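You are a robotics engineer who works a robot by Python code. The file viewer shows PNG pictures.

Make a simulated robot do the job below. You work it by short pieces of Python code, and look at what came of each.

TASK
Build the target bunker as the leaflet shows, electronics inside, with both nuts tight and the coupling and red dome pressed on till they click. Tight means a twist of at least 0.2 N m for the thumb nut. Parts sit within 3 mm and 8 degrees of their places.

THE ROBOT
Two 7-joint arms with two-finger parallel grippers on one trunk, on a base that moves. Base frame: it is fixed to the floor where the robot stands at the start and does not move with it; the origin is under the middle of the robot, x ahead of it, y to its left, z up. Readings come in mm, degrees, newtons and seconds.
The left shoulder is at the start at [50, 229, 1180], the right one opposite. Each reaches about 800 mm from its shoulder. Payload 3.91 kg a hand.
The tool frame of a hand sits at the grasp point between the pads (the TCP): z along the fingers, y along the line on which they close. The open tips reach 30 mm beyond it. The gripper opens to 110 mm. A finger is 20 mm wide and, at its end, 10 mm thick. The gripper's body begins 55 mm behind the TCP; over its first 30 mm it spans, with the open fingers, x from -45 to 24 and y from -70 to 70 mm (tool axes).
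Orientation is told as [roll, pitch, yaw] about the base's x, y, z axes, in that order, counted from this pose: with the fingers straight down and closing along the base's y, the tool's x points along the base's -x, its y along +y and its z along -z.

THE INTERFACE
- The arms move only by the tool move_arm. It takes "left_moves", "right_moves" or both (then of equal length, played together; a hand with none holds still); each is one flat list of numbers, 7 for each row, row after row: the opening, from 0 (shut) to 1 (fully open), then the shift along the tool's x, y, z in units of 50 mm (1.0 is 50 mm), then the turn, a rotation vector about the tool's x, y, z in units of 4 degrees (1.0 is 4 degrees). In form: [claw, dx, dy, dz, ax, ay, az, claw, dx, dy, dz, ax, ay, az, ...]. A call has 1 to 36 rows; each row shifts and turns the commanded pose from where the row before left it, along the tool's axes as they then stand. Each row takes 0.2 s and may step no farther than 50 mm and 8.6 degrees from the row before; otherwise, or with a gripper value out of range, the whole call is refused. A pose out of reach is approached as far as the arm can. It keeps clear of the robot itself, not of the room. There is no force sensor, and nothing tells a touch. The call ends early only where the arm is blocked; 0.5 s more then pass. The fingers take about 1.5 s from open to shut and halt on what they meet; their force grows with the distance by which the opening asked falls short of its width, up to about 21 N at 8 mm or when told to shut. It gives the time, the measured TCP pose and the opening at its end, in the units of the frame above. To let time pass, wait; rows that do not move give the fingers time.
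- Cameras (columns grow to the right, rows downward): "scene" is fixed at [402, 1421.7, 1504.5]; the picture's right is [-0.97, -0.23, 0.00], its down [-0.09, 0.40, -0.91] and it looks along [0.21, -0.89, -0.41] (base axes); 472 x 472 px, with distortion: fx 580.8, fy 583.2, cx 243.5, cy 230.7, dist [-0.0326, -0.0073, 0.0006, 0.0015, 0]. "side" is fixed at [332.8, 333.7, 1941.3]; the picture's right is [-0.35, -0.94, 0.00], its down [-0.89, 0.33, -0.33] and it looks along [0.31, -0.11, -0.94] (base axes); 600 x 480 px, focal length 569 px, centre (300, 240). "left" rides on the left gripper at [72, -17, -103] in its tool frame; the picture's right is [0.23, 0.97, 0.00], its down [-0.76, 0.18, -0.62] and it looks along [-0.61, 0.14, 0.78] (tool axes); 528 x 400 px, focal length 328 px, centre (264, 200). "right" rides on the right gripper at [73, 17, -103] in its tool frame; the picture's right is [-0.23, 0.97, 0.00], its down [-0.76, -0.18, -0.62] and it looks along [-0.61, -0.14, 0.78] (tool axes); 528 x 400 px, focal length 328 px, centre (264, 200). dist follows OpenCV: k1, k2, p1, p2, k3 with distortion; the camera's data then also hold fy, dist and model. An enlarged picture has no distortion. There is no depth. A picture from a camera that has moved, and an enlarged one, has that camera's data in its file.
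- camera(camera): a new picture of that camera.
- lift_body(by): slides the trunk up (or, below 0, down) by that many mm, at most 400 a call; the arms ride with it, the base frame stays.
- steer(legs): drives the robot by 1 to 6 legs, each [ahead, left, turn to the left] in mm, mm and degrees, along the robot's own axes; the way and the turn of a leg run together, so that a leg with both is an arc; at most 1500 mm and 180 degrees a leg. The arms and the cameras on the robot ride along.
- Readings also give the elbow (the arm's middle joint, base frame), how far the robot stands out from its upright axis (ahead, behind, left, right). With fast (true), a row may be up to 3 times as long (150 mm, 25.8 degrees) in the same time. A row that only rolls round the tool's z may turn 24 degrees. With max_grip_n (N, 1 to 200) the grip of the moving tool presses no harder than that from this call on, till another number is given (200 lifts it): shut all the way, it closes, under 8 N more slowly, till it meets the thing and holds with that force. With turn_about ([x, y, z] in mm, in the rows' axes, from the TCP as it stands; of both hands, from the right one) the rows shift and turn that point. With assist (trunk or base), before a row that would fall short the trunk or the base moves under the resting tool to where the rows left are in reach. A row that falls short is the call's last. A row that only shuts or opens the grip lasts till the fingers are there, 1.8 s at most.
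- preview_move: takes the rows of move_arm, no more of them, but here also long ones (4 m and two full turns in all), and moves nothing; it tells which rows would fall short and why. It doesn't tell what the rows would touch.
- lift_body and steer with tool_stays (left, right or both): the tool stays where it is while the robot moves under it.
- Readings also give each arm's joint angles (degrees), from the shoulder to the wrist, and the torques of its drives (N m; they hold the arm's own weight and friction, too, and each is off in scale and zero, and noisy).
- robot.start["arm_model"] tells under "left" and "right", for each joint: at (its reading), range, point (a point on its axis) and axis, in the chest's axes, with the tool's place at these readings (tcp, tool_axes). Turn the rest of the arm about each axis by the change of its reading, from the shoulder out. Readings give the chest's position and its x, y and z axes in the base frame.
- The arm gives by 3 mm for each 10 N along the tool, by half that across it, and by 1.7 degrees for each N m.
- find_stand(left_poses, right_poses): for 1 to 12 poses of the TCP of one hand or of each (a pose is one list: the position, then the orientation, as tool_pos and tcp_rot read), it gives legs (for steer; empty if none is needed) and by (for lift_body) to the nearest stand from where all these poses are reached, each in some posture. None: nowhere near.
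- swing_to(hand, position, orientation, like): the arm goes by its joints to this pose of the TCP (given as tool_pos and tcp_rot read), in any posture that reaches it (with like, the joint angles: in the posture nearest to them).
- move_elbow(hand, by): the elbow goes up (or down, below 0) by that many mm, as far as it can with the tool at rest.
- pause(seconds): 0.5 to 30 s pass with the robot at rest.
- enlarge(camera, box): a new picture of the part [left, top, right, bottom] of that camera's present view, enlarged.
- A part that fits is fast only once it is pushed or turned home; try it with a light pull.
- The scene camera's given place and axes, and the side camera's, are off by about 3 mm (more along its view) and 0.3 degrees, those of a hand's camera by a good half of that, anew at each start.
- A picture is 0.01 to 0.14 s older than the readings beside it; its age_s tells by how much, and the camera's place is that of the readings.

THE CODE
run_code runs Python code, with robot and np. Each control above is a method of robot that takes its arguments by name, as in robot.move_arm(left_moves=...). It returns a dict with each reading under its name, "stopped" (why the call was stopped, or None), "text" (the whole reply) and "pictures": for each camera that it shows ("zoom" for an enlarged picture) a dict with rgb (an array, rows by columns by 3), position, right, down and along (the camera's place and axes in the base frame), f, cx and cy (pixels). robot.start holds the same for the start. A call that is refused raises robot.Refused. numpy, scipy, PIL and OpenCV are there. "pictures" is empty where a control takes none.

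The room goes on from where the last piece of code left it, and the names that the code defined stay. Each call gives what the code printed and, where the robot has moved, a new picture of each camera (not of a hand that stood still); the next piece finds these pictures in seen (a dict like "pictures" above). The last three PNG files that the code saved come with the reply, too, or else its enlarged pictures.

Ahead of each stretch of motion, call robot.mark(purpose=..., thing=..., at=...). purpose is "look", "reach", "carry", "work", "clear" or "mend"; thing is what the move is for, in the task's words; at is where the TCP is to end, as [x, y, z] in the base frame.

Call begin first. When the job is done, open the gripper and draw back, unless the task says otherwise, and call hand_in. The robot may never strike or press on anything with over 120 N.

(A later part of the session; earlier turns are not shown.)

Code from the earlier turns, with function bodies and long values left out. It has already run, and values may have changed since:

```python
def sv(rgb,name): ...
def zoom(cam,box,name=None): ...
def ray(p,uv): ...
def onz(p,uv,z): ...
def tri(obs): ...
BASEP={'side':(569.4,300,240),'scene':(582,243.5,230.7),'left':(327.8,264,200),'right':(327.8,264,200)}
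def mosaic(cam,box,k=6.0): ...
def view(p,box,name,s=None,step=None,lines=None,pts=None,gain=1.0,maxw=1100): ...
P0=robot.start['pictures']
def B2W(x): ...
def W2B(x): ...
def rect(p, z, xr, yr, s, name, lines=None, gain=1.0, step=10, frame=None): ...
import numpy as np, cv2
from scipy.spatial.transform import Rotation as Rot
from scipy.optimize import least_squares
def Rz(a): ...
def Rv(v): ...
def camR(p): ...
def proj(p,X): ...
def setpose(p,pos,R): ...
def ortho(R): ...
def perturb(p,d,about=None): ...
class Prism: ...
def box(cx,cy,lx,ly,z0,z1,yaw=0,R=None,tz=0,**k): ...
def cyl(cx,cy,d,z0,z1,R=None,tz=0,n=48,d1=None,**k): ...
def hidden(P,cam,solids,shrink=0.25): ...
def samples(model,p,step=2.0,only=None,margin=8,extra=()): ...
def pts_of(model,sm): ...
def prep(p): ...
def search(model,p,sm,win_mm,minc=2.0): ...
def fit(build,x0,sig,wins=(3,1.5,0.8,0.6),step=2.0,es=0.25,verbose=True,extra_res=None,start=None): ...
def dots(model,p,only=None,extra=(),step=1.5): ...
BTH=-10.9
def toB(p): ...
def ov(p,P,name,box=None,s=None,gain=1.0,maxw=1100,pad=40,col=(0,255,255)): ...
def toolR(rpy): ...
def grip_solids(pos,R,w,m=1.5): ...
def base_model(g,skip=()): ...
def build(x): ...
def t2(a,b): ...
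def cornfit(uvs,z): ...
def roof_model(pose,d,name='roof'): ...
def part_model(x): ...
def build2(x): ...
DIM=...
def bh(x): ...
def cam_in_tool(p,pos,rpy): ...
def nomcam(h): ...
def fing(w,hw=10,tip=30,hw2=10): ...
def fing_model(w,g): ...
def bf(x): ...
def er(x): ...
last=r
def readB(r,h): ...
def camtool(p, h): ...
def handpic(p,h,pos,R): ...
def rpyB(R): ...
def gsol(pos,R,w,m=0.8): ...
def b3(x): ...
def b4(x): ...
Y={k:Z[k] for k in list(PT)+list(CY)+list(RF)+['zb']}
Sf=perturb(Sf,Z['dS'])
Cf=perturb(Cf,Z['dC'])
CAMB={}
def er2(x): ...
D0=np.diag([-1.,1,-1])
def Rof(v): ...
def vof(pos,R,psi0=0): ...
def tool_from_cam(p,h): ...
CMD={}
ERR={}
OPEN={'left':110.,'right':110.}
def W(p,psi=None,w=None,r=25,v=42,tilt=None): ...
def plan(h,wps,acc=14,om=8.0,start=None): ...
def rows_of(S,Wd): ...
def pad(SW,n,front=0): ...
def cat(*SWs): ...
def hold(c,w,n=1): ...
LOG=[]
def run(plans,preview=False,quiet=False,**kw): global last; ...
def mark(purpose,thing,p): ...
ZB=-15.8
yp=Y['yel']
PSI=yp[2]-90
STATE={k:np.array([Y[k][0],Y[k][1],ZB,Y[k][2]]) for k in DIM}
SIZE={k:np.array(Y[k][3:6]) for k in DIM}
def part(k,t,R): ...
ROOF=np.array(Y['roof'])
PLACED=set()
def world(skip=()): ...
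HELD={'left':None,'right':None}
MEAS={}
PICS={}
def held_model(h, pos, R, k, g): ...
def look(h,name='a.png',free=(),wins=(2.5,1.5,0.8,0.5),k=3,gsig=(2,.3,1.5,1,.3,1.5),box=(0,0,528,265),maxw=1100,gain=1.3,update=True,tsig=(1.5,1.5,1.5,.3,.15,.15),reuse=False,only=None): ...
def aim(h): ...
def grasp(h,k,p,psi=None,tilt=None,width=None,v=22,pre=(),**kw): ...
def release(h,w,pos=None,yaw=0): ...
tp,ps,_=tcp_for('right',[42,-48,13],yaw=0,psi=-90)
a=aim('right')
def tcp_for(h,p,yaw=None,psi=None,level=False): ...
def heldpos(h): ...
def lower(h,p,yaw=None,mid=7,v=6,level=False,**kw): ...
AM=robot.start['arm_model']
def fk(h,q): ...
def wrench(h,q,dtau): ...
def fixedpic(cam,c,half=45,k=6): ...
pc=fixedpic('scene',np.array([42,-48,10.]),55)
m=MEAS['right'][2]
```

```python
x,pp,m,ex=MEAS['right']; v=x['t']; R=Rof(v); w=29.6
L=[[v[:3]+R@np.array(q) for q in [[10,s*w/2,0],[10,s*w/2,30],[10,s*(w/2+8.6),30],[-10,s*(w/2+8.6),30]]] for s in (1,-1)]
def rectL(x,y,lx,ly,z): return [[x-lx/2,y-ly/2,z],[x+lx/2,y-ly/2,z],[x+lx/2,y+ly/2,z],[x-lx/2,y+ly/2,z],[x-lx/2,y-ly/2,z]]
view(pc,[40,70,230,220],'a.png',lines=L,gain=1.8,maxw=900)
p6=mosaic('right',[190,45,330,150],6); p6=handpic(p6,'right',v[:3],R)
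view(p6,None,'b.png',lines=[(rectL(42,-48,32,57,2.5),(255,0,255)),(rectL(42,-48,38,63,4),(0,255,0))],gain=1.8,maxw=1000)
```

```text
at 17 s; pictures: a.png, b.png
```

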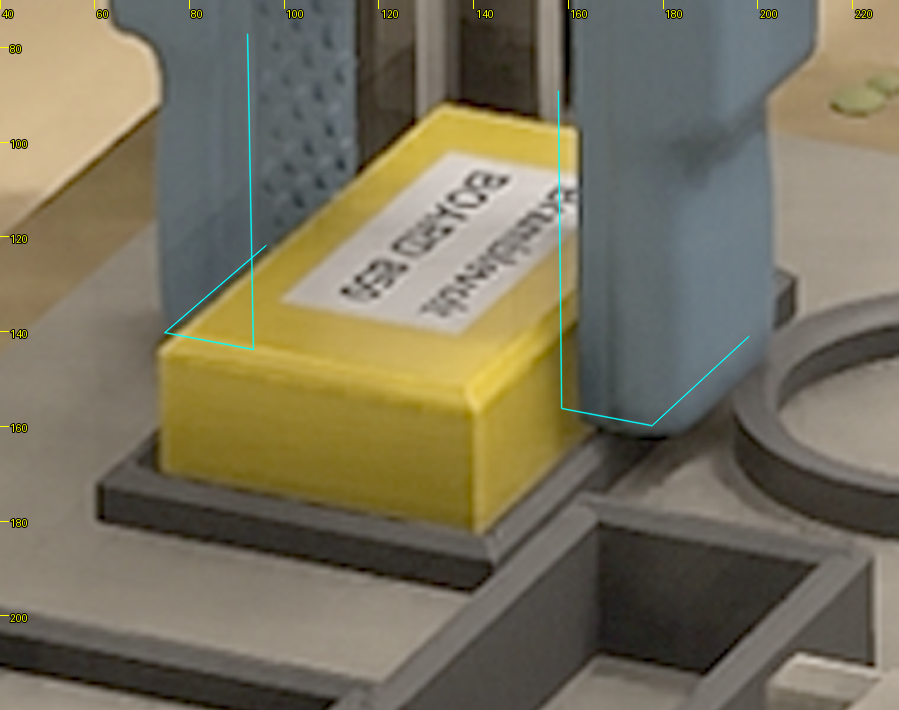

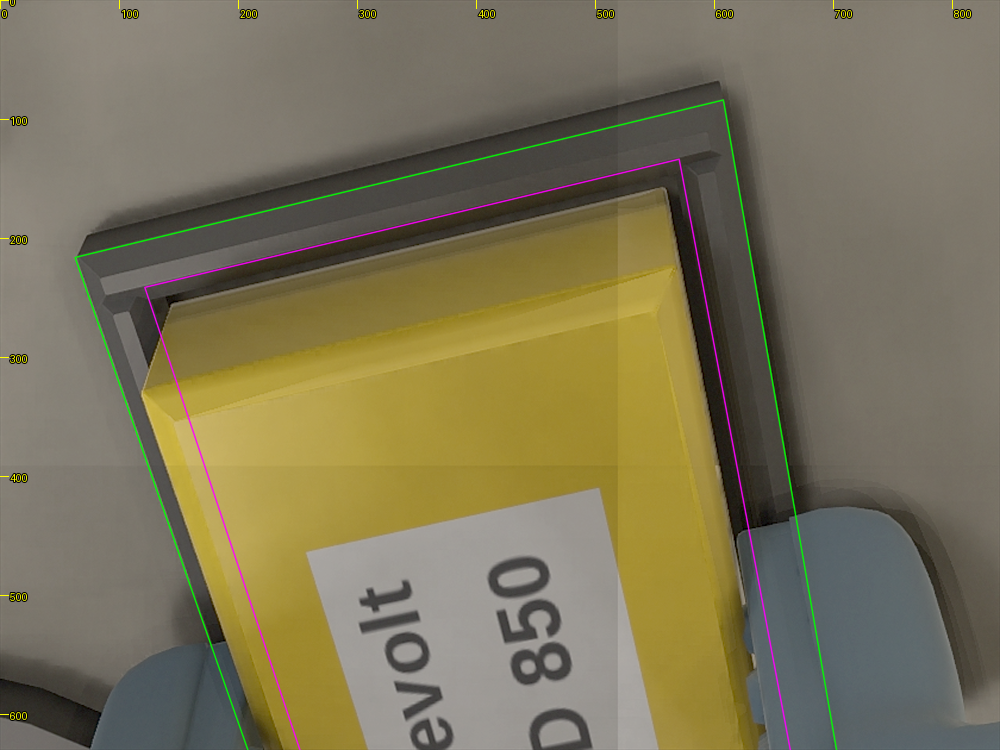

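```python
ZB=-16.0
for k in STATE:
    if k!='turret': STATE[k][2]=ZB
SIZE.update(blue=np.array([34,70,19.,2.2]),yel=np.array([30,55,15.,2.2]),green=np.array([23,49,13.6,.7]),black=np.array([25,39,13.6,.7]),red=np.array([20,32,12.6,.7]),servo=np.array([20,40,35.5,.7]))
for k in ('wRear','wFront','wS1','wS2'): SIZE[k]=np.array([14,182.4 if k in('wRear','wFront') else 122.4,59.9])
_part0=part
def part(k,t,R,s=None):
    s=SIZE.get(k) if s is None else s
    if k in ('blue','yel','green','black','red','servo'):
        lx,ly,h,c=s; m={}
        m[k]=box(t[0],t[1],lx,ly,0,h-c,R=R,tz=t[2],use='all' if c>1 else 'sil')
        P=lambda a,b:[(-a/2,-b/2),(a/2,-b/2),(a/2,b/2),(-a/2,b/2)]
        m[k+'_top']=Prism(P(lx,ly),h-c,h,t,R,top=P(lx-2*c,ly-2*c),use='top' if c>1 else 'TS')
        if k=='servo':
            m['servo_ear']=box(t[0],t[1],18,54,25,28,use='none',R=R,tz=t[2])
            q=t+R@np.array([0,-10,0]); m['spline']=cyl(q[0],q[1],6,h,h+5,R=R,tz=q[2],use='none',n=24)
        return m
    return _part0(k,t,R)
BASEPICS=[(Sf,()),(Cf,())]+[(CAMB[h],gsol(*tool_from_cam(CAMB[h],h),110)) for h in ('right','left')]
ks=('blue','yel','green','black','red','servo')
x0={}; sg={}
for k in ks: x0[k]=np.array([Y[k][0],Y[k][1],Y[k][2]]); sg[k]=0.5; x0['s'+k]=SIZE[k].copy(); sg['s'+k]=[.05,.05,1,.5]
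Wm=world(skip=ks)
def b5(x):
    m=dict(Wm)
    for k in ks: m.update(part(k,np.array([x[k][0],x[k][1],ZB]),Rz(x[k][2]),x['s'+k]))
    return [(m,p,lambda n:n.split('_')[0] in ks,ex) for p,ex in BASEPICS]
x=fit(b5,x0,sg,wins=(0.9,0.6,0.4),step=1)
for k in ks:
    print(k,x[k],x['s'+k]); SIZE[k][2:]=x['s'+k][2:]; STATE[k]=np.array([x[k][0],x[k][1],ZB,x[k][2]])
mark('clear','yellow battery',aim('right')[:3]+[0,0,70])
run({'right':release('right',37,pos=[42,-48.3,0])})
ERR['right'][2]-=2.0
bp=STATE['blue']; a=aim('right')
mark('reach','blue battery',[bp[0],bp[1],ZB+36])
run({'right':plan('right',[W([a[0],a[1],125],r=(45,50)),W([bp[0],bp[1],120],bp[3]-90,w=46,r=(60,40)),W([bp[0],bp[1],50],v=30)])})
x=look('right')
pc=fixedpic('scene',np.array([42,-48,10.]),45); ps_=fixedpic('side',np.array([42,-48,10.]),45)
def check(k,pics,name=None,sg=(1,1,1,2,.5,.5),wins=(1.5,0.8,0.5),ex=()):
    Wm=world(skip=[k]+[v[0] for v in HELD.values() if v]); keys=set(part(k,np.zeros(3),np.eye(3)))
    def b(x):
        v=x['v']; m={**Wm,**part(k,v[:3],Rv([v[4],v[5],0])@Rz(v[3]))}; return [(m,p,lambda n:n in keys,ex) for p in pics]
    x=fit(b,dict(v=np.r_[STATE[k],0,0]),dict(v=list(sg)),wins=wins,step=1); print(' check',k,x['v'],'sd',x['_sd']['v'])
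    if name:
        ims=[ov(p,dots(m,p,o,e),None,box=[0,0,*p['rgb'].shape[1::-1]],maxw=560,gain=1.3) for m,p,o,e in b(x)]
        Hh=max(i.shape[0] for i in ims); sv(np.hstack([np.pad(i,((0,Hh-i.shape[0]),(0,0),(0,0))) for i in ims]),name)
    return x['v']
v=check('yel',[pc,ps_],'b.png')
```

```text
fit (n,inlier,med): [(1478, 0.79, 0.075), (1121, 0.73, 0.093), (709, 0.74, 0.061), (246, 0.83, 0.101)]
blue [-120.17 -305.12  -12.39] [33.96 69.97 19.7   1.43]
yel [ -21.25 -364.14   35.1 ] [29.93 55.   15.63  1.39]
green [-137.41 -198.47  -31.76] [22.91 48.93 14.05  1.58]
black [ 47.92 277.38 -26.6 ] [24.84 38.91 14.42  1.76]
red [ 31.77 341.48  71.02] [19.88 31.93 12.67  0.74]
servo [ -31.09 -303.83  -69.82] [19.95 39.96 35.75  1.  ]
t=17.4 right 1 rows; aim [ 42.19 -49.69  37.21 -90.15   0.25   0.05] read-cmd [ 1.4  -0.46  1.93  0.05  0.2  -0.1 ] w 36.3 q [  98.   15. -114.   85.  -80.   69.  -23.]
t=20.6 right 14 rows; aim [-120.17 -305.12   50.   -102.39    0.25    0.05] read-cmd [-0.23 -1.37 -0.15 -0.01  0.04  0.2 ] w 46.2 q [ 109.   76. -124.  132.  -97.   76.  -21.]
fit (n,inlier,med): [(562, 0.87, 0.108)]
 tool [-119.33 -306.4    49.04 -102.39    0.39    0.22] sd [0.08 0.08 0.07 0.04 0.09 0.08] 
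  minus aim [ 0.84 -1.28 -0.96  0.    0.13  0.17] minus read [ 1.34  1.05 -0.7  -0.05  0.3   0.09]
fit (n,inlier,med): [(389, 0.76, 0.069), (416, 0.66, 0.109)]
 check yel [ 42.23 -48.64   0.17  -0.19  -0.13  -0.12] sd [0.03 0.03 0.03 0.07 0.07 0.09]
at 21 s; pictures: scene, right, side, a.png, b.png
```

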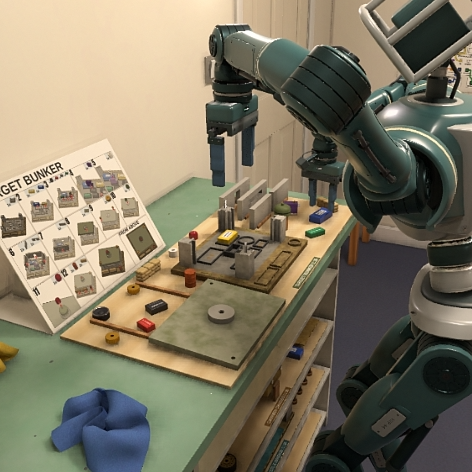

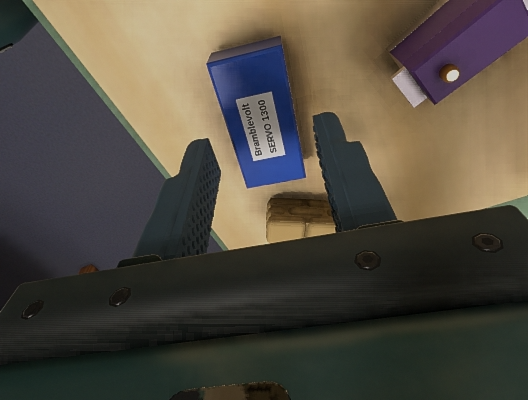

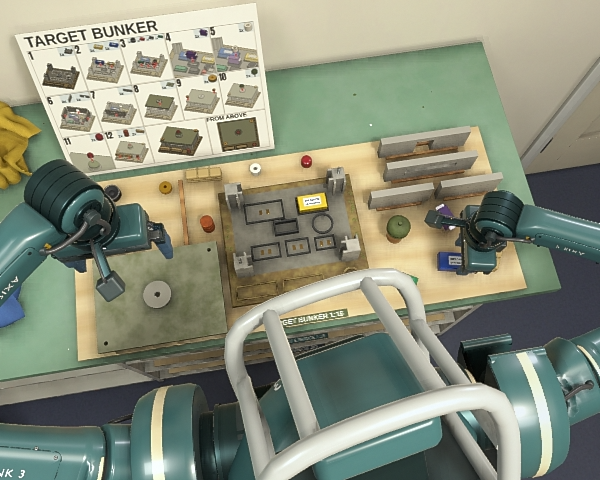

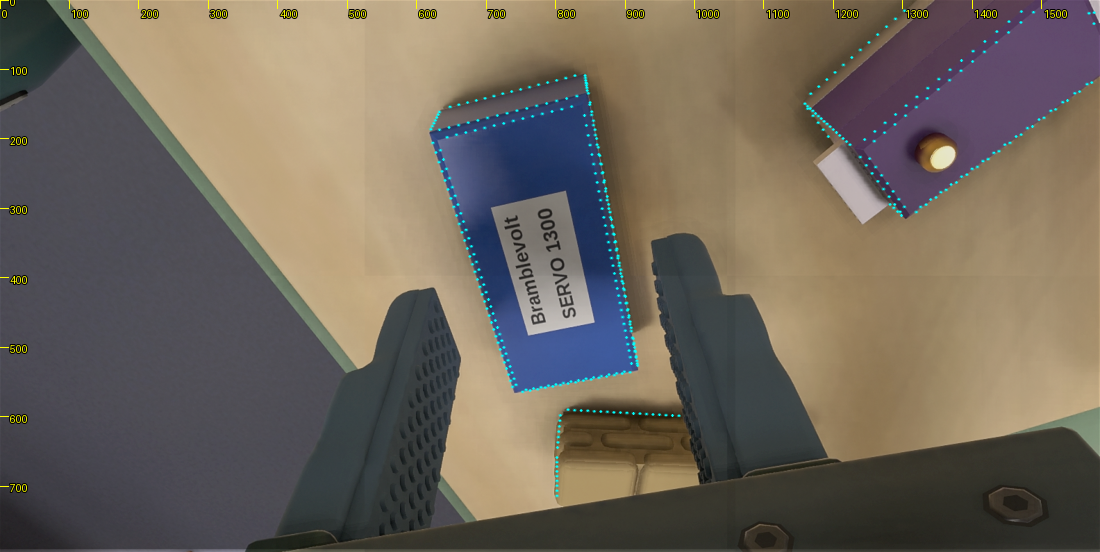

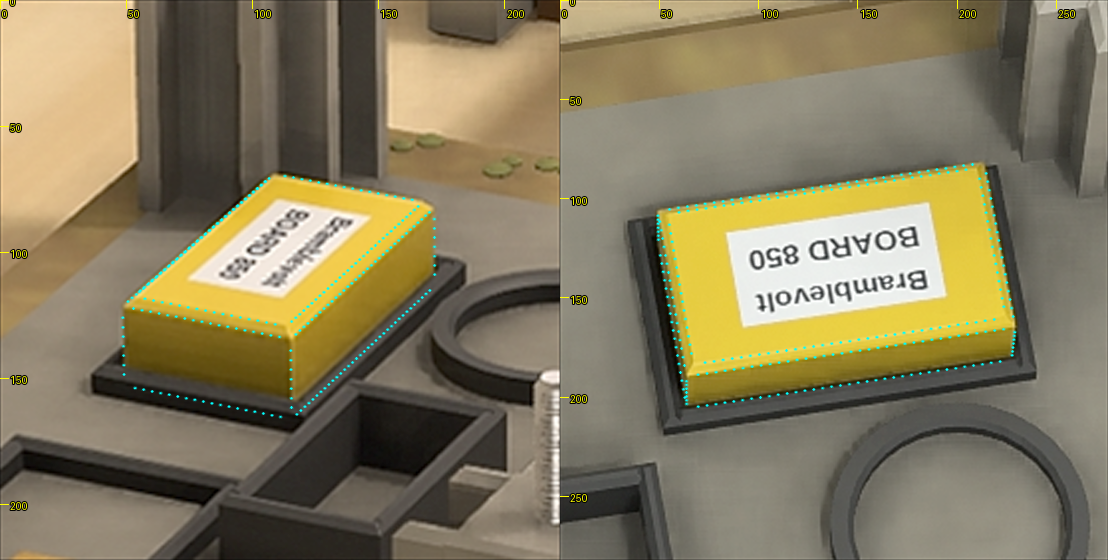

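```python
STATE['yel']=np.array([42.2,-48.6,0,-0.2])
def look_grasp(h,name=None,**kw):
    k,g0=HELD[h]; z0=ROOF[2] if k=='roof' else STATE[k][2]
    x=look(h,name=name,wins=(1.5,0.8,0.5),gsig=(1.5,.3,1.0,.5,.2,.3),**kw)
    hp=heldpos(h); print('  part now',hp,'rest z',z0); return hp
bp=STATE['blue'].copy()
grasp('right','blue',[bp[0],bp[1],ZB+8+30],bp[3]-90,width=34)
look_grasp('right','b.png')
tp,ps,_=tcp_for('right',[41,48,13],yaw=0,psi=-90); print(tp,ps)
mark('carry','blue battery',tp-[0,0,13])
a=aim('right')
run({'right':plan('right',[W([a[0],a[1],125],r=(50,60)),W([tp[0],tp[1],125],ps,r=(50,45)),W(tp,v=30)])})
x=look('right',gsig=(.7,.2,.5,.5,.3,.7)); print(heldpos('right'))
```

```text
t=22.2 right 6 rows; aim [-120.17 -305.12   22.   -102.39    0.39    0.22] read-cmd [ 0.1   0.01 -0.61 -0.01  0.04  0.2 ] w 33.4 q [ 105.   74. -126.  131. -101.   72.  -20.]
 gripped blue w 33.4 g [  0.22   0.   -38.    90.     0.3   -0.33]
fit (n,inlier,med): [(447, 0.75, 0.088)]
 tool [-121.56 -304.     23.33 -102.35    0.3     0.2 ] sd [0.12 0.28 0.25 0.15 0.1  0.12] 
  minus aim [-1.4   1.12  1.33  0.04 -0.09 -0.03] minus read [ 1.44  0.54  0.95 -0.    0.19  0.04]
 held blue [  1.11  -0.14 -38.32  89.98   0.3   -0.2 ] sd [0.09 0.05 0.13 0.07 0.14 0.13] change [ 0.89 -0.14 -0.32 -0.02  0.    0.13]
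  part now [-122.08 -304.86  -14.99  -12.38    0.04   -0.05] rest z -16.0
[41.28 48.91 51.33] -89.9756967543696
t=25.8 right 16 rows; aim [ 41.28  48.91  51.33 -89.98   0.3    0.2 ] read-cmd [ 0.77  1.1   0.29  0.02 -0.1  -0.1 ] w 33.4 q [  95.   -1. -108.   70.  -79.   75.  -21.]
fit (n,inlier,med): [(1195, 0.7, 0.097)]
 tool [ 42.91  49.61  51.43 -89.88  -0.12   0.29] sd [0.03 0.04 0.05 0.01 0.04 0.02] 
  minus aim [ 1.64  0.7   0.1   0.1  -0.42  0.09] minus read [ 1.75  1.48  0.56  0.04 -0.03  0.42]
 held blue [  1.2   -0.24 -38.34  89.76   0.21  -0.56] sd [0.08 0.05 0.12 0.07 0.15 0.15] change [ 0.09 -0.1  -0.02 -0.21 -0.1  -0.36]
[42.48 48.33 13.09 -0.11 -0.68  0.08]
at 26 s; pictures: scene, right, side, b.png, a.png
```

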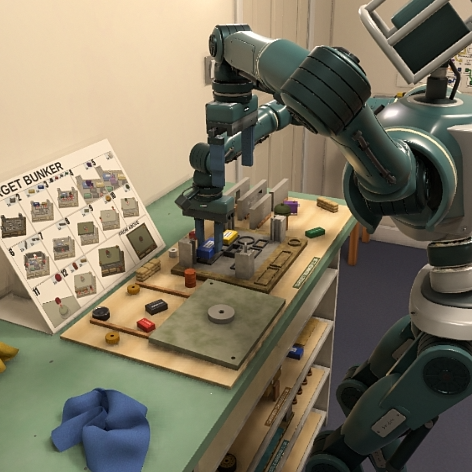

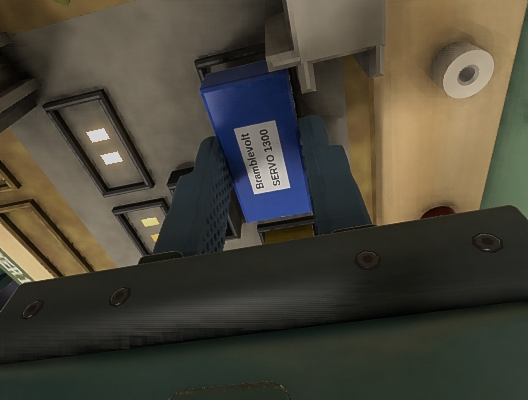

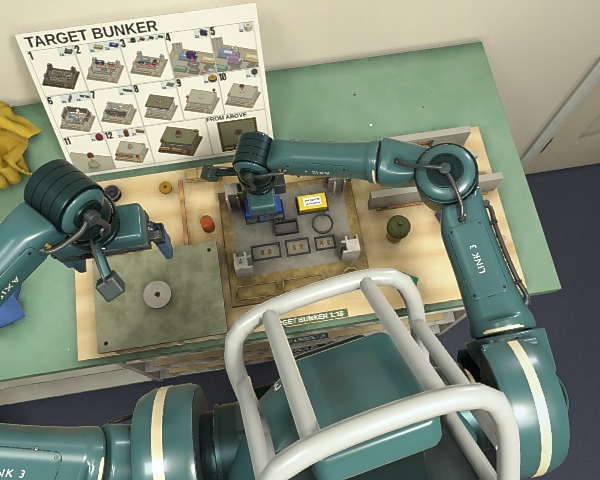

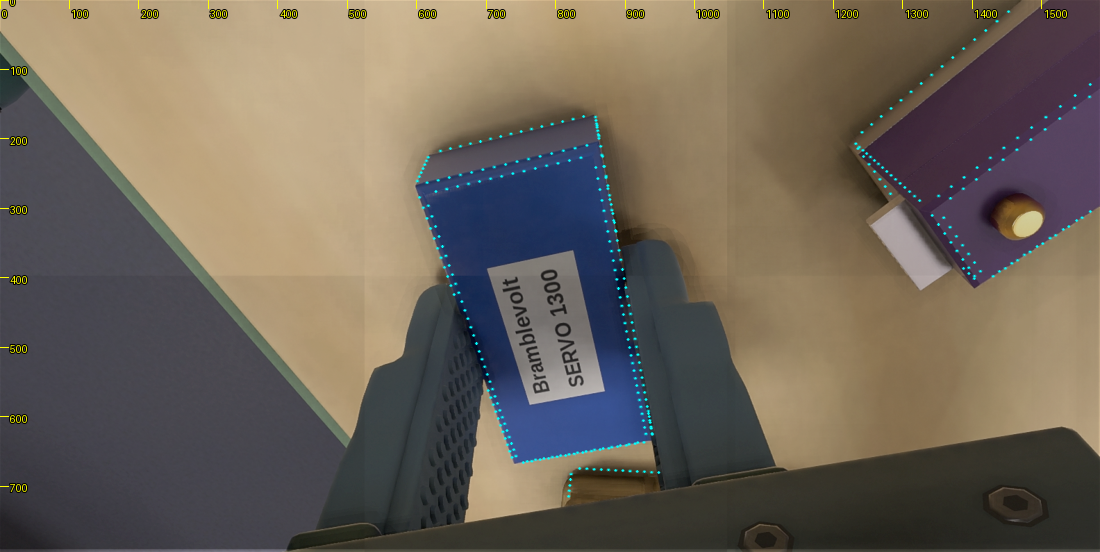

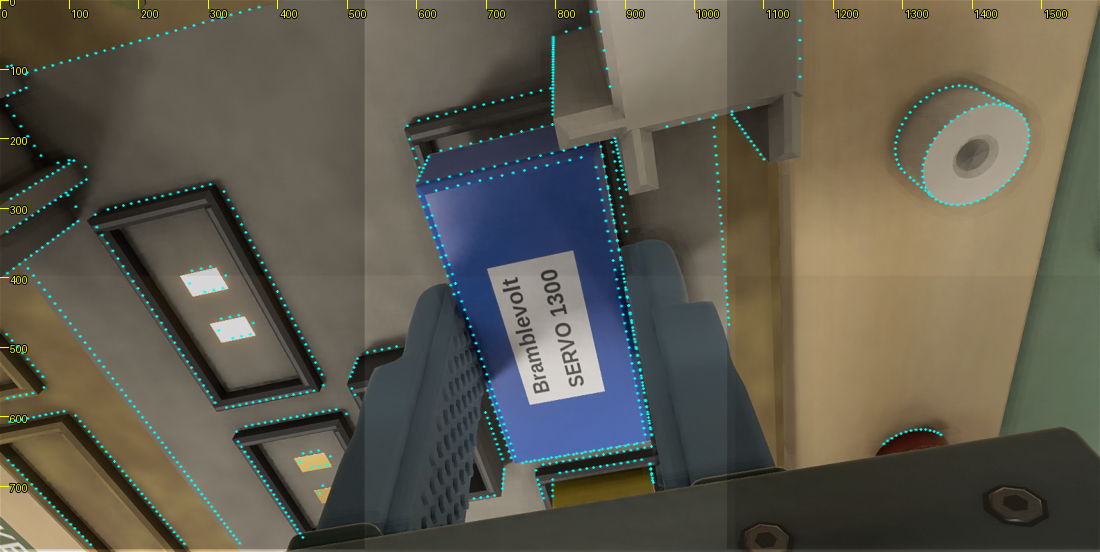

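```python
def look(h,name='a.png',free=(),wins=(2.5,1.8,1.2,0.8,0.5,0.4),k=3,gsig=(.7,.2,.5,.5,.3,.7),box=(0,0,528,265),maxw=1100,gain=1.3,update=True,tsig=(1.5,1.5,1.5,.3,.12,.12),reuse=False,only=None,starts=3):
    p=PICS[h] if reuse else mosaic(h,list(box),k=k); prep(p); PICS[h]=p
    v0=CMD[h]+ERR[h]; w=last[h+'_grip_width']
    rd=(vof(*readB(last,h),v0[3])+vof(*camtool(p,h),v0[3]))/2; rd[:3]+=RB[h]
    x0=dict(t=(v0+rd)/2); x0['t'][3:]=rd[3:]; sg=dict(t=list(tsig)); hk=HELD[h]
    if hk: x0['g']=hk[1].copy(); sg['g']=list(gsig)
    for f in free: x0[f]=STATE[f].copy(); sg[f]=[1,1,0,2 if f in DIM else 0]
    Wm=world(skip=([hk[0]] if hk else [])+list(free)+[v[0] for v in HELD.values() if v])
    def b(x):
        v=x['t'];R=Rof(v); m=dict(Wm)
        for f in free: m.update(part(f,x[f][:3],Rz(x[f][3])))
        if hk: m.update(held_model(h,v[:3],R,hk[0],x['g']))
        return [(m,handpic(p,h,v[:3],R),only or (lambda k:k!='plate'),gsol(v[:3],R,w))]
    best=None; rng=np.random.default_rng(0); al=[]
    for i in range(starts):
        s=dict(t=x0['t'].copy())
        if i==1: s['t'][:3]=rd[:3]
        if i==2: s['t'][:3]=v0[:3]
        if i>2: s['t'][:3]+=rng.normal(0,1,3)
        x=fit(b,x0,sg,wins=wins[min(i,2) if len(wins)>4 else 0:],step=1.5,verbose=False,start=s)
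        o=x['_obs'][0][1]; sc=float((o['w']*np.exp(-(x['_res'][0]/0.15)**2)).sum()); al.append((round(sc),np.round(x['t'][:3],1).tolist()))
        if best is None or sc>best[0]: best=(sc,x)
    x=best[1]; v=x['t']; print(' fit',x['_info'],al); print(' tool',v,'sd',x['_sd']['t'][:3],'\n  minus aim',v-v0,'minus read',v-rd)
    LOOKS.append((h,v.copy(),rd-np.r_[RB[h],0,0,0],CMD[h].copy(),x['_info']))
    if hk: print(' held',hk[0],x['g'],'sd',x['_sd']['g'][:3],'change',x['g']-hk[1])
    for f in free: print(' ',f,x[f],'change',x[f]-STATE[f])
    m,pp,o,ex=b(x)[0]; MEAS[h]=(x,pp,m,ex)
    if name: ov(pp,dots(m,pp,o,ex,step=2),name,box=[0,0,p['rgb'].shape[1],p['rgb'].shape[0]],maxw=maxw,gain=gain)
    if update:
        ERR[h]=v-CMD[h]
        if hk: HELD[h]=(hk[0],x['g'].copy()); print(' part at',heldpos(h))
        for f in free: STATE[f]=x[f].copy()
    return x
RB={'right':np.array([.8,.8,-.4]),'left':np.zeros(3)}; LOOKS=[]
def resid(h):
    x=MEAS[h][0]; sm,o=x['_obs'][0]; r=x['_res'][0]; i=0
    for k,A,B,T,S in sm:
        rr=r[i:i+len(A)][o['ok'][i:i+len(A)]]; i+=len(A)
        print(k,len(A),len(rr),np.round(np.percentile(rr,[10,50,90]),2) if len(rr) else '',end='; ')
x=look('right',reuse=True,starts=6,maxw=1580); resid('right')
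```

```text
fit [(1168, 0.82, 0.057)] [(701, [42.8, 49.5, 50.5]), (701, [42.8, 49.5, 50.5]), (716, [42.8, 49.5, 50.5]), (513, [42.9, 49.6, 51.4]), (716, [42.8, 49.5, 50.5]), (716, [42.8, 49.5, 50.5])]
 tool [ 42.76  49.49  50.46 -89.92  -0.11  -0.09] sd [0.03 0.03 0.04] 
  minus aim [-0.15 -0.12 -0.96 -0.05  0.01 -0.38] minus read [ 0.8   0.56 -0.01 -0.01 -0.02  0.04]
 held blue [  1.2   -0.21 -38.31  89.82   0.26  -0.5 ] sd [0.08 0.05 0.12] change [-0.01  0.03  0.03  0.06  0.05  0.06]
 part at [42.61 48.22 12.16 -0.1  -0.61 -0.34]
rim_blue 42 27 [-0.16 -0.07  0.03]; rim_yel 30 26 [-0.45 -0.07 -0.  ]; rim_green 110 101 [-0.07  0.03  0.07]; pad_green1 14 14 [0.02 0.03 0.04]; pad_green-1 14 14 [0.01 0.02 0.03]; rim_black 51 50 [0.01 0.02 0.04]; pad_black1 14 14 [-0.02  0.02  0.07]; pad_black-1 2 2 [-0.02 -0.01  0.  ]; rim_servo 40 26 [-0.    0.02  0.08]; rim_sb1 15 4 [-0.28  0.03  0.23]; rim_sb2 75 36 [-0.08 -0.02 -0.  ]; floor 142 142 [-0.07 -0.01  0.1 ]; post11.c 26 26 [-0.16 -0.12 -0.08]; post11.b1 16 16 [-0.    0.01  0.02]; post11.a-1 40 38 [-0.1  -0.07 -0.04]; post11.b-1 16 16 [0.04 0.04 0.07]; post-11.c 8 6 [-0.06 -0.05 -0.03]; post-11.a1 6 5 [-0.07 -0.04 -0.01]; post-11.b1 20 19 [0.02 0.03 0.05]; post-11.a-1 37 35 [0.03 0.06 0.09]; yel 34 16 [-0.25 -0.22 -0.02]; coupl 87 81 [-0.09 -0.01  0.12]; dome 14 14 [-0.28 -0.07  0.04]; blue 191 166 [-0.14  0.02  0.36]; blue_top 124 119 [-0.12  0.02  0.15];
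at 26 s; pictures: a.png
```

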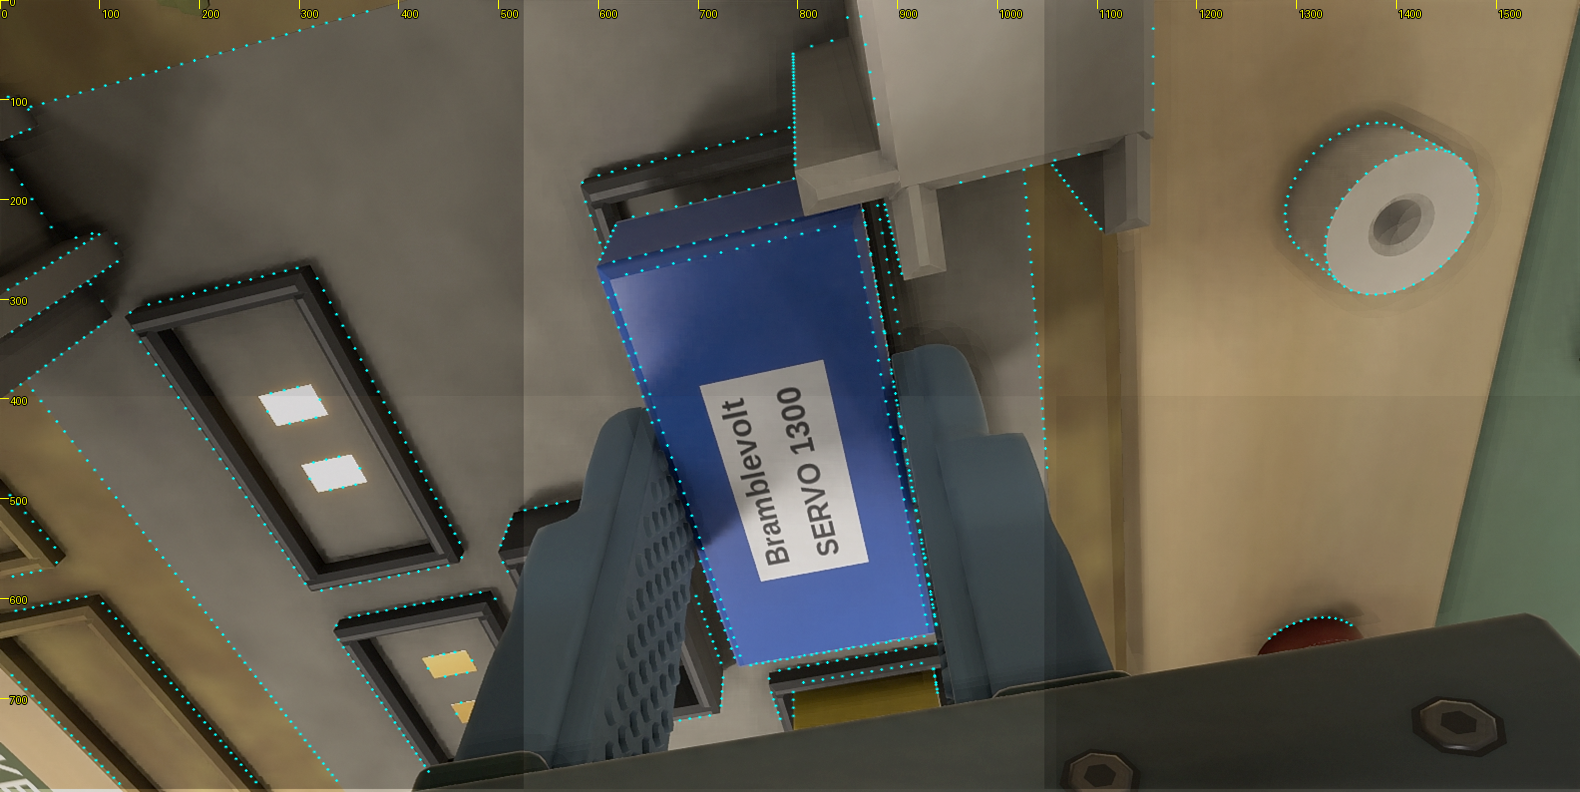

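```python
print('leaflet top',tri([(toB(P0['side']),(255,3)),(toB(P0['scene']),(107,139))]))
lower('right',[41,48,-0.3],yaw=0)
x=look('right',wins=(1.8,1.2,0.8,0.5,0.4))
```

```text
leaflet top (array([341.25,   3.53, 242.58]), [1.8410411124732322, 1.8410411124731914])
t=27.0 right 4 rows; aim [ 41.15  49.27  38.   -89.82  -0.11  -0.09] read-cmd [ 0.38 -1.    1.45 -0.09 -0.1  -0.1 ] w 33.4 q [  94.   -1. -109.   71.  -80.   74.  -20.]
 fit [(1003, 0.84, 0.058)] [(634, [40.6, 48.8, 38.4]), (464, [40.7, 48.9, 39.3]), (647, [40.6, 48.8, 38.4])]
 tool [ 40.63  48.77  38.4  -89.95  -0.09  -0.07] sd [0.02 0.03 0.04] 
  minus aim [-0.52 -0.5   0.4  -0.13  0.02  0.02] minus read [ 0.89  0.82 -0.75  0.    0.02  0.02]
 held blue [  1.14  -0.23 -38.29  89.83   0.18  -0.22] sd [0.08 0.05 0.12] change [-0.05 -0.02  0.02  0.01 -0.07  0.28]
 part at [40.45 47.57  0.12 -0.12 -0.3  -0.25]
at 27 s; pictures: scene, right, side, a.png
```

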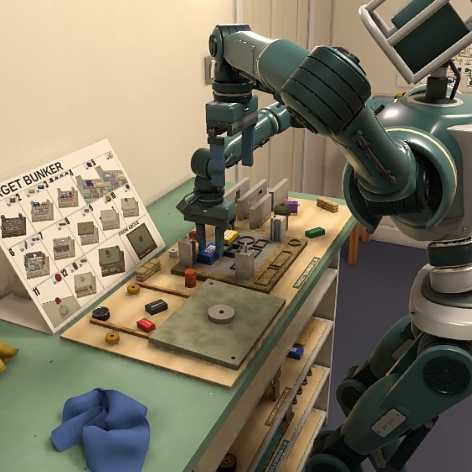

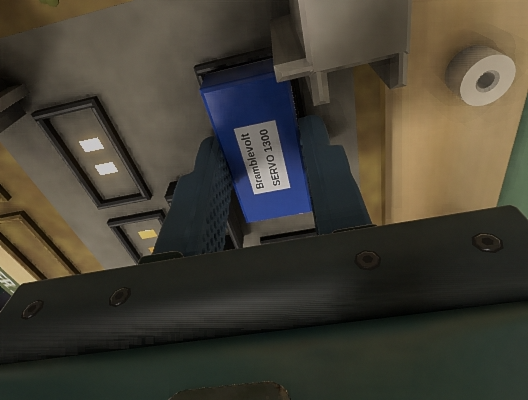

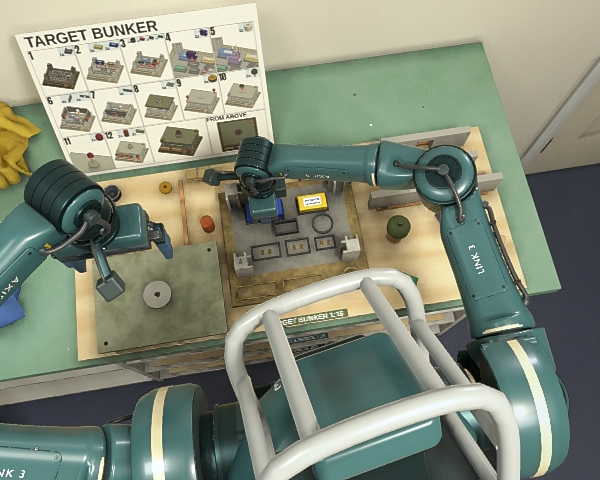

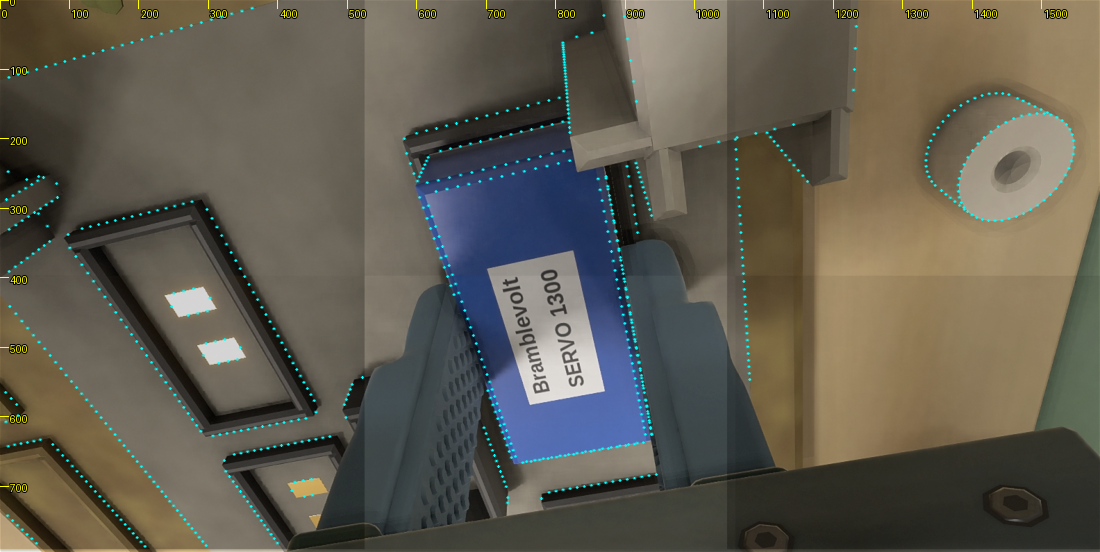

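```python
hp=heldpos('right')
mark('clear','blue battery',aim('right')[:3]+[0,0,70])
run({'right':release('right',41,pos=[hp[0],hp[1],0])})
a=aim('right'); sp=STATE['spk'].copy(); gp=STATE['green'].copy()
PR=plan('right',[W([a[0],a[1],130],r=(45,50)),W([-130,-250,125],gp[3]-90,w=35)])
PL=plan('left',[W([sp[0],sp[1],125],90,w=46,r=(70,50)),W([sp[0],sp[1],48],v=30)])
run({'right':PR,'left':PL},preview=True)
mark('reach','speaker',[sp[0],sp[1],20])
run({'right':PR,'left':PL})
x=look('left')
```

```text
t=27.6 right 1 rows; aim [ 40.63  48.77  38.4  -89.95  -0.09  -0.07] read-cmd [ 0.38 -1.    1.45 -0.09 -0.   -0.1 ] w 41.6 q [  94.   -1. -109.   71.  -80.   74.  -20.]
16 rows; left hand would fall short: row 14, 15 (row 14: joint 1, 2 at its end (1 is at the shoulder); short by 6.0 mm and 0.0 degrees; another posture of the arm reaches the last pose; with assist the robot looks for a place from which the rows are in reach)
t=30.9 right 16 rows; aim [-130.   -250.    125.   -121.76   -0.09   -0.07] read-cmd [ 0.9  -0.78 -0.24  0.22  0.1   0.17] w 35.4 q [ 117.   67. -115.  137.  -83.   82.    9.]
t=30.9 left 16 rows; aim [134.14 346.41  48.    90.     0.     0.  ] read-cmd [-3.77 -1.22 32.1  -0.2  -0.2   0.1 ] w 46.1 q [-67. 147.  33.  63. -49.  65. -80.]
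 fit [(425, 0.33, 0.086)] [(100, [134.1, 344.0, 67.1]), (95, [131.4, 346.5, 78.6]), (37, [135.3, 345.6, 52.7])]
 tool [134.1  343.99  67.11  89.6   -0.29   0.11] sd [0.12 0.17 0.23] 
  minus aim [-0.04 -2.42 19.11 -0.4  -0.29  0.11] minus read [  2.91  -1.84 -12.53  -0.17  -0.02   0.01]
at 31 s; pictures: scene, right, left, side, a.png
```

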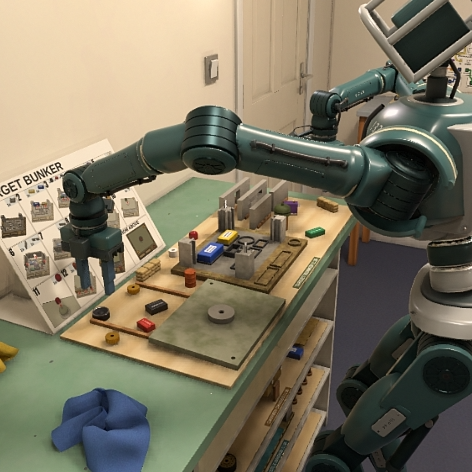

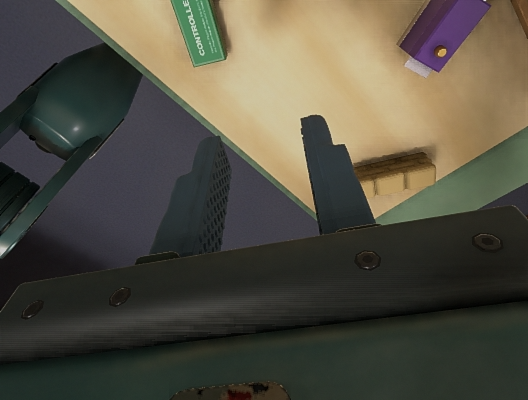

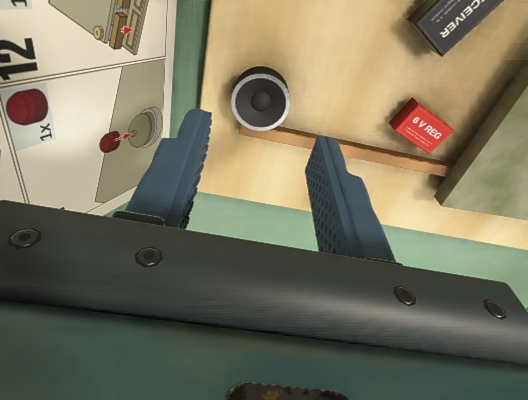

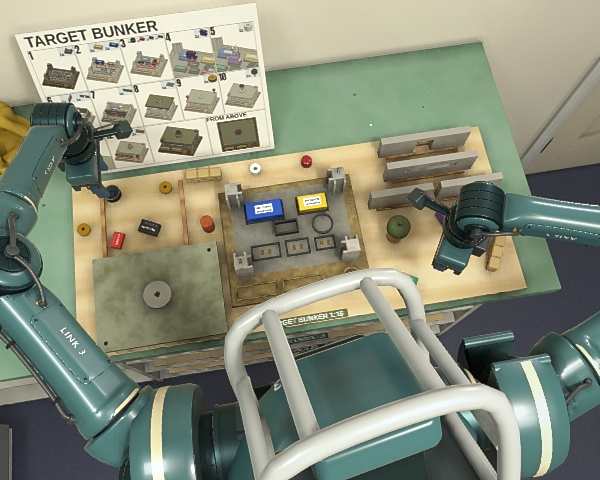

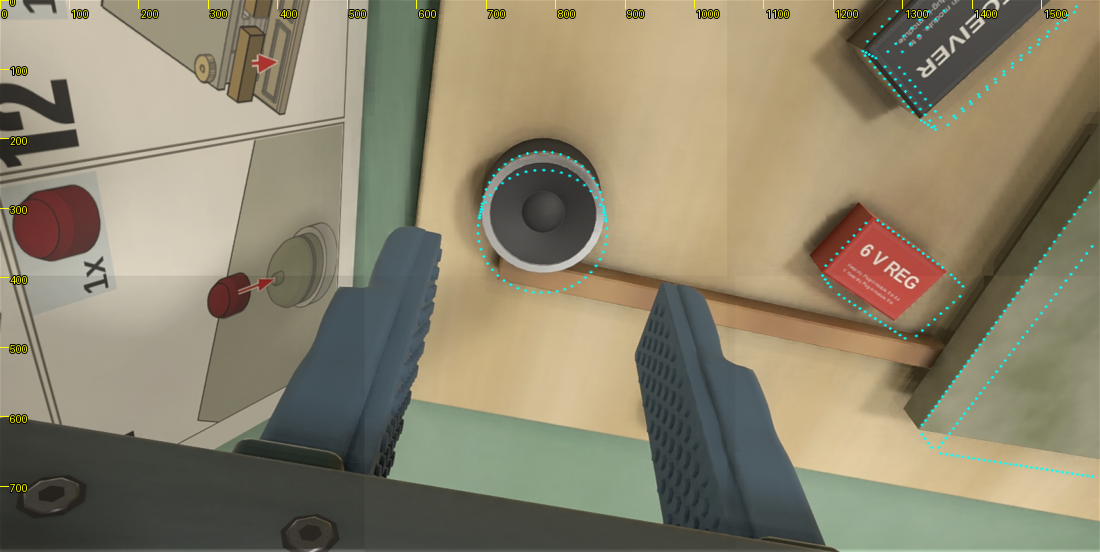

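```python
print(last['text'])
CH=np.array(last['chest position']); CA=np.array(last['chest axes'])
def fkB(h,q):
    t,R,J,pt=fk(h,q); return W2B(CH+t@CA),Rz(-BTH)@CA.T@R,[W2B(CH+p@CA) for p in pt]
def ik(h,v,q0,wq=0.02):
    R=Rof(v); lo,hi=np.array(AM[h]['range']).T
    def f(q):
        t,Rt,_=fkB(h,q); return np.r_[t-v[:3],np.degrees(Rot.from_matrix(Rt@R.T).as_rotvec())*3,(q-q0)*wq]
    s=least_squares(f,np.clip(q0,lo+1,hi-1),bounds=(lo,hi)); return s.x,np.abs(s.fun[:6]).max()
qL=np.array(last['left_joint angles']); print(fkB('left',qL)[0],readB(last,'left')[0])
for p in ([134,346,20],[-2,-62,36],[74,-104,110],[-95,269,35],[-116,84,40],[64,405,20]):
    for psi in (0,90):
        q,e=ik('left',np.array([*p,psi,0,0.]),np.array([105,40,-115,90,-80,72,-80+psi*0.7])); print(p,psi,np.round(q),round(e,1))
for p1,p2 in (([-100,400,220],[-60,380,210]),([-50,400,210],[-30,380,200]),([-130,380,220],[-50,360,200]),([0,400,210],[0,380,200]),([-80,470,200],[-50,400,200])):
    qa,e=ik('left',np.array([*p1,90,0,0.]),np.array([-50,125,35,100,-55,80,-60]))
    for like in ([110,60,-120,105,-75,80,-50],[60,65,-70,105,-80,80,-50],[20,70,-30,105,-80,80,-50]):
        qb,e2=ik('left',np.array([*p2,90,0,0.]),np.array(like,float))
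        T=np.array([fkB('left',qa+(qb-qa)*t)[0] for t in np.linspace(0,1,21)]); dev=np.linalg.norm(T-np.linspace(T[0],T[-1],21),axis=1)
        print(p1,np.round(qa),np.round(qb),round(e,1),round(e2,1),'dev',round(dev.max()),T.min(0).round(),T.max(0).round())
```

```text
time: 30.9
left_tool_pos: [902.0, 531.0, 962.8]
left_tcp_rot: [0.1, 0.2, 78.9]
left_grip_width: 46.1
left_joint angles: [-66.9, 146.6, 33.4, 62.9, -49.1, 64.7, -80.5]
left_joint torques: [12.73, 2.88, 3.95, -4.55, -0.13, -0.03, 0.0]
left_elbow: [639.6, 613.3, 1268.4]
left hand out of reach, approached as far as the arm can: row 14 (row 14: joint 1, 2 at its end (1 is at the shoulder); short by 5.0 mm and 0.0 degrees)
right_tool_pos: [532.6, -6.0, 1007.3]
right_tcp_rot: [-0.2, 0.0, -132.4]
right_grip_width: 35.4
right_joint angles: [116.8, 67.2, -115.2, 137.3, -83.2, 82.4, 9.2]
right_joint torques: [7.21, -2.89, 5.65, -0.73, 0.23, -0.01, 0.07]
right_elbow: [352.8, -246.6, 1236.0]
left joints allow a turn about the tool's z of: [90.0, -250.0]
right joints allow a turn about the tool's z of: [160.0, -180.0]
trunk travel left (down, up): [-400.0, 103.0]
robot x, y, heading: [273.7, 289.9, -10.6]
stands out: [631.0, 295.0, 461.0, 571.0]
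chest position: [272.7, 287.5, 1181.6]
chest axes: [[0.983, -0.1837, 0.0002], [0.1837, 0.983, 0.0], [-0.0002, 0.0, 1.0]]
[131.29 346.15  80.76] [130.37 345.19  80.1 ]
[134, 346, 20] 0 [  91.   41. -112.   59.  -78.   72. -164.] 0.0
[134, 346, 20] 90 [  92.   41. -114.   59.  -77.   72.  -74.] 0.0
[-2, -62, 36] 0 [  95.    2. -110.   82.  -82.   71. -102.] 0.0
[-2, -62, 36] 90 [  96.    2. -111.   82.  -81.   70.  -13.] 0.0
[74, -104, 110] 0 [  98.  -10. -105.   52.  -74.   82. -120.] 0.0
[74, -104, 110] 90 [  98.  -10. -106.   52.  -73.   82.  -30.] 0.0
[-95, 269, 35] 0 [ 106.   68. -124.  126.  -97.   71. -122.] 0.0
[-95, 269, 35] 90 [ 106.   68. -124.  126.  -97.   71.  -32.] 0.0
[-116, 84, 40] 0 [ 102.   31. -117.  126.  -94.   68.  -87.] 0.0
[-116, 84, 40] 90 [ 101.   31. -116.  126.  -94.   68.    3.] 0.0
[64, 405, 20] 0 [  97.   57. -117.   77.  -81.   70. -163.] 0.0
[64, 405, 20] 90 [  97.   57. -118.   77.  -81.   69.  -73.] 0.0
[-100, 400, 220] [-29.  95.  48. 115. -78. 105. -61.] [ 126.   78. -112.  110.  -78.  100.  -59.] 0.0 0.0 dev 30 [-105.  372.  187.] [-60. 412. 220.]
[-100, 400, 220] [-29.  95.  48. 115. -78. 105. -61.] [ 80.  77. -59. 110. -85. 110. -57.] 0.0 0.0 dev 37 [-107.  380.  195.] [-60. 420. 220.]
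[-100, 400, 220] [-29.  95.  48. 115. -78. 105. -61.] [ 66.  74. -43. 110. -88. 115. -57.] 0.0 0.0 dev 41 [-108.  380.  196.] [-60. 424. 220.]
[-50, 400, 210] [-29. 108.  36. 105. -73.  92. -65.] [ 124.   73. -114.  104.  -79.   96.  -61.] 0.0 0.0 dev 77 [-87. 376. 158.] [-30. 452. 210.]
[-50, 400, 210] [-29. 108.  36. 105. -73.  92. -65.] [ 81.  72. -62. 104. -88. 109. -59.] 0.0 0.0 dev 81 [-87. 380. 174.] [-30. 457. 211.]
[-50, 400, 210] [-29. 108.  36. 105. -73.  92. -65.] [ 67.  69. -45. 104. -93. 115. -59.] 0.0 0.0 dev 83 [-88. 380. 176.] [-30. 459. 212.]
[-130, 380, 220] [ 12. 123.  -9. 122. -60.  77. -67.] [ 125.   74. -113.  110.  -78.   97.  -56.] 0.0 0.0 dev 59 [-141.  356.  163.] [-50. 413. 220.]
[-130, 380, 220] [ 12. 123.  -9. 122. -60.  77. -67.] [ 80.  74. -61. 110. -86. 109. -54.] 0.0 0.0 dev 53 [-134.  360.  182.] [-50. 413. 220.]
[-130, 380, 220] [ 12. 123.  -9. 122. -60.  77. -67.] [ 65.  70. -43. 110. -90. 115. -54.] 0.0 0.0 dev 48 [-131.  360.  187.] [-50. 410. 220.]
[0, 400, 210] [-35. 119.  35.  94. -67.  85. -70.] [ 123.   68. -115.   97.  -77.   94.  -63.] 0.0 0.0 dev 142 [-83. 378. 136.] [  0. 505. 219.]
[0, 400, 210] [-35. 119.  35.  94. -67.  85. -70.] [ 83.  68. -65.  97. -90. 109. -62.] 0.0 0.0 dev 141 [-82. 380. 159.] [  0. 506. 221.]
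[0, 400, 210] [-35. 119.  35.  94. -67.  85. -70.] [ 72.  64. -49.  97. -96. 115. -62.] 0.0 0.0 dev 141 [-81. 380. 163.] [  0. 505. 221.]
[-80, 470, 200] [-32.  93.  47. 103. -84. 104. -75.] [ 125.   78. -113.  106.  -80.   99.  -63.] 0.0 0.0 dev 31 [-86. 397. 170.] [-49. 471. 200.]
[-80, 470, 200] [-32.  93.  47. 103. -84. 104. -75.] [ 79.  77. -60. 106. -87. 109. -62.] 0.0 0.0 dev 34 [-90. 400. 179.] [-50. 474. 200.]
[-80, 470, 200] [-32.  93.  47. 103. -84. 104. -75.] [ 61.  73. -38. 106. -92. 115. -62.] 0.0 0.0 dev 41 [-94. 400. 180.] [-50. 477. 200.]
at 31 s; pictures: none, as the robot has not moved
```

```python
_run0=run
def run(plans,preview=False,guard=True,**kw):
    if preview: return _run0(plans,preview=True)
    n=max(len(v[1]) for v in plans.values()); pp={h:pad(v,n) for h,v in plans.items()}
    if guard and max(np.abs(S[-1]-S[0]).max() for S,_ in pp.values())>20:
        t=robot.preview_move(**{h+'_moves':rows_of(S[:37],Wd[:36]) for h,(S,Wd) in pp.items()})['text']
        if 'every row is in reach' not in t: raise RuntimeError('PREVIEW: '+t)
    r=_run0(plans,**kw)
    if 'out of reach' in r['text'] or 'blocked' in r['text']: print(r['text']); raise RuntimeError('short')
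    return r
CMD['left']=vof(*readB(last,'left'),90); CMD['left'][3:]=[90,0,0]; ERR['left']=np.zeros(6)
mark('mend','speaker',[-45,395,190])
run({'left':plan('left',[W([-85,420,205],90)])})
qa=np.array(last['left_joint angles']); tv=np.array([-50,395,195,90,0,0.])
qb,e=ik('left',tv,np.array([112,72,-108,105,-78,96,-62.]))
T=np.array([fkB('left',qa+(qb-qa)*t)[0] for t in np.linspace(0,1,21)]); print(qb,e,T.min(0),T.max(0))
assert T[:,2].min()>140 and T[:,0].max()<30
last=robot.swing_to(hand='left',position=[float(v) for v in B2W(tv[:3])],orientation=[0,0,90+BTH],like=[float(v) for v in qb]); print(last['text'])
CMD['left']=tv.copy()
```

```text
t=33.2 left 10 rows; aim [-85. 420. 205.  90.   0.   0.] read-cmd [ 1.38  2.01 -0.7  -0.4   0.2  -0.3 ] w 46.1 q [  0. 114.   1. 110. -67.  82. -72.]
[ 117.18   78.4  -104.89  106.77  -81.43   99.71  -61.91] 0.0008181371067479404 [-111.58  395.    158.54] [-50.   455.38 205.67]
time: 37.4
left_tool_pos: [733.2, 614.2, 1079.7]
left_tcp_rot: [0.1, -0.1, 79.3]
left_grip_width: 46.1
left_joint angles: [113.8, 78.6, -100.4, 106.8, -81.8, 101.0, -61.5]
left_joint torques: [6.06, -5.65, 7.31, -0.79, -0.09, 0.01, -0.06]
left_elbow: [494.9, 785.4, 1208.8]
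right_tool_pos: [532.9, -6.1, 1007.5]
right_tcp_rot: [-0.2, 0.0, -132.4]
right_grip_width: 35.4
right_joint angles: [119.2, 66.7, -117.5, 137.3, -82.5, 81.6, 9.0]
right_joint torques: [7.12, -2.23, 5.12, -0.69, 0.14, -0.14, 0.1]
right_elbow: [352.8, -242.9, 1237.3]
trunk travel left (down, up): [-400.0, 103.0]
robot x, y, heading: [273.7, 289.9, -10.6]
stands out: [449.0, 295.0, 590.0, 571.0]
chest position: [272.5, 286.3, 1178.9]
chest axes: [[0.983, -0.1837, 0.0], [0.1837, 0.983, 0.0001], [0.0, -0.0001, 1.0]]
at 37 s; pictures: scene, left, side
```

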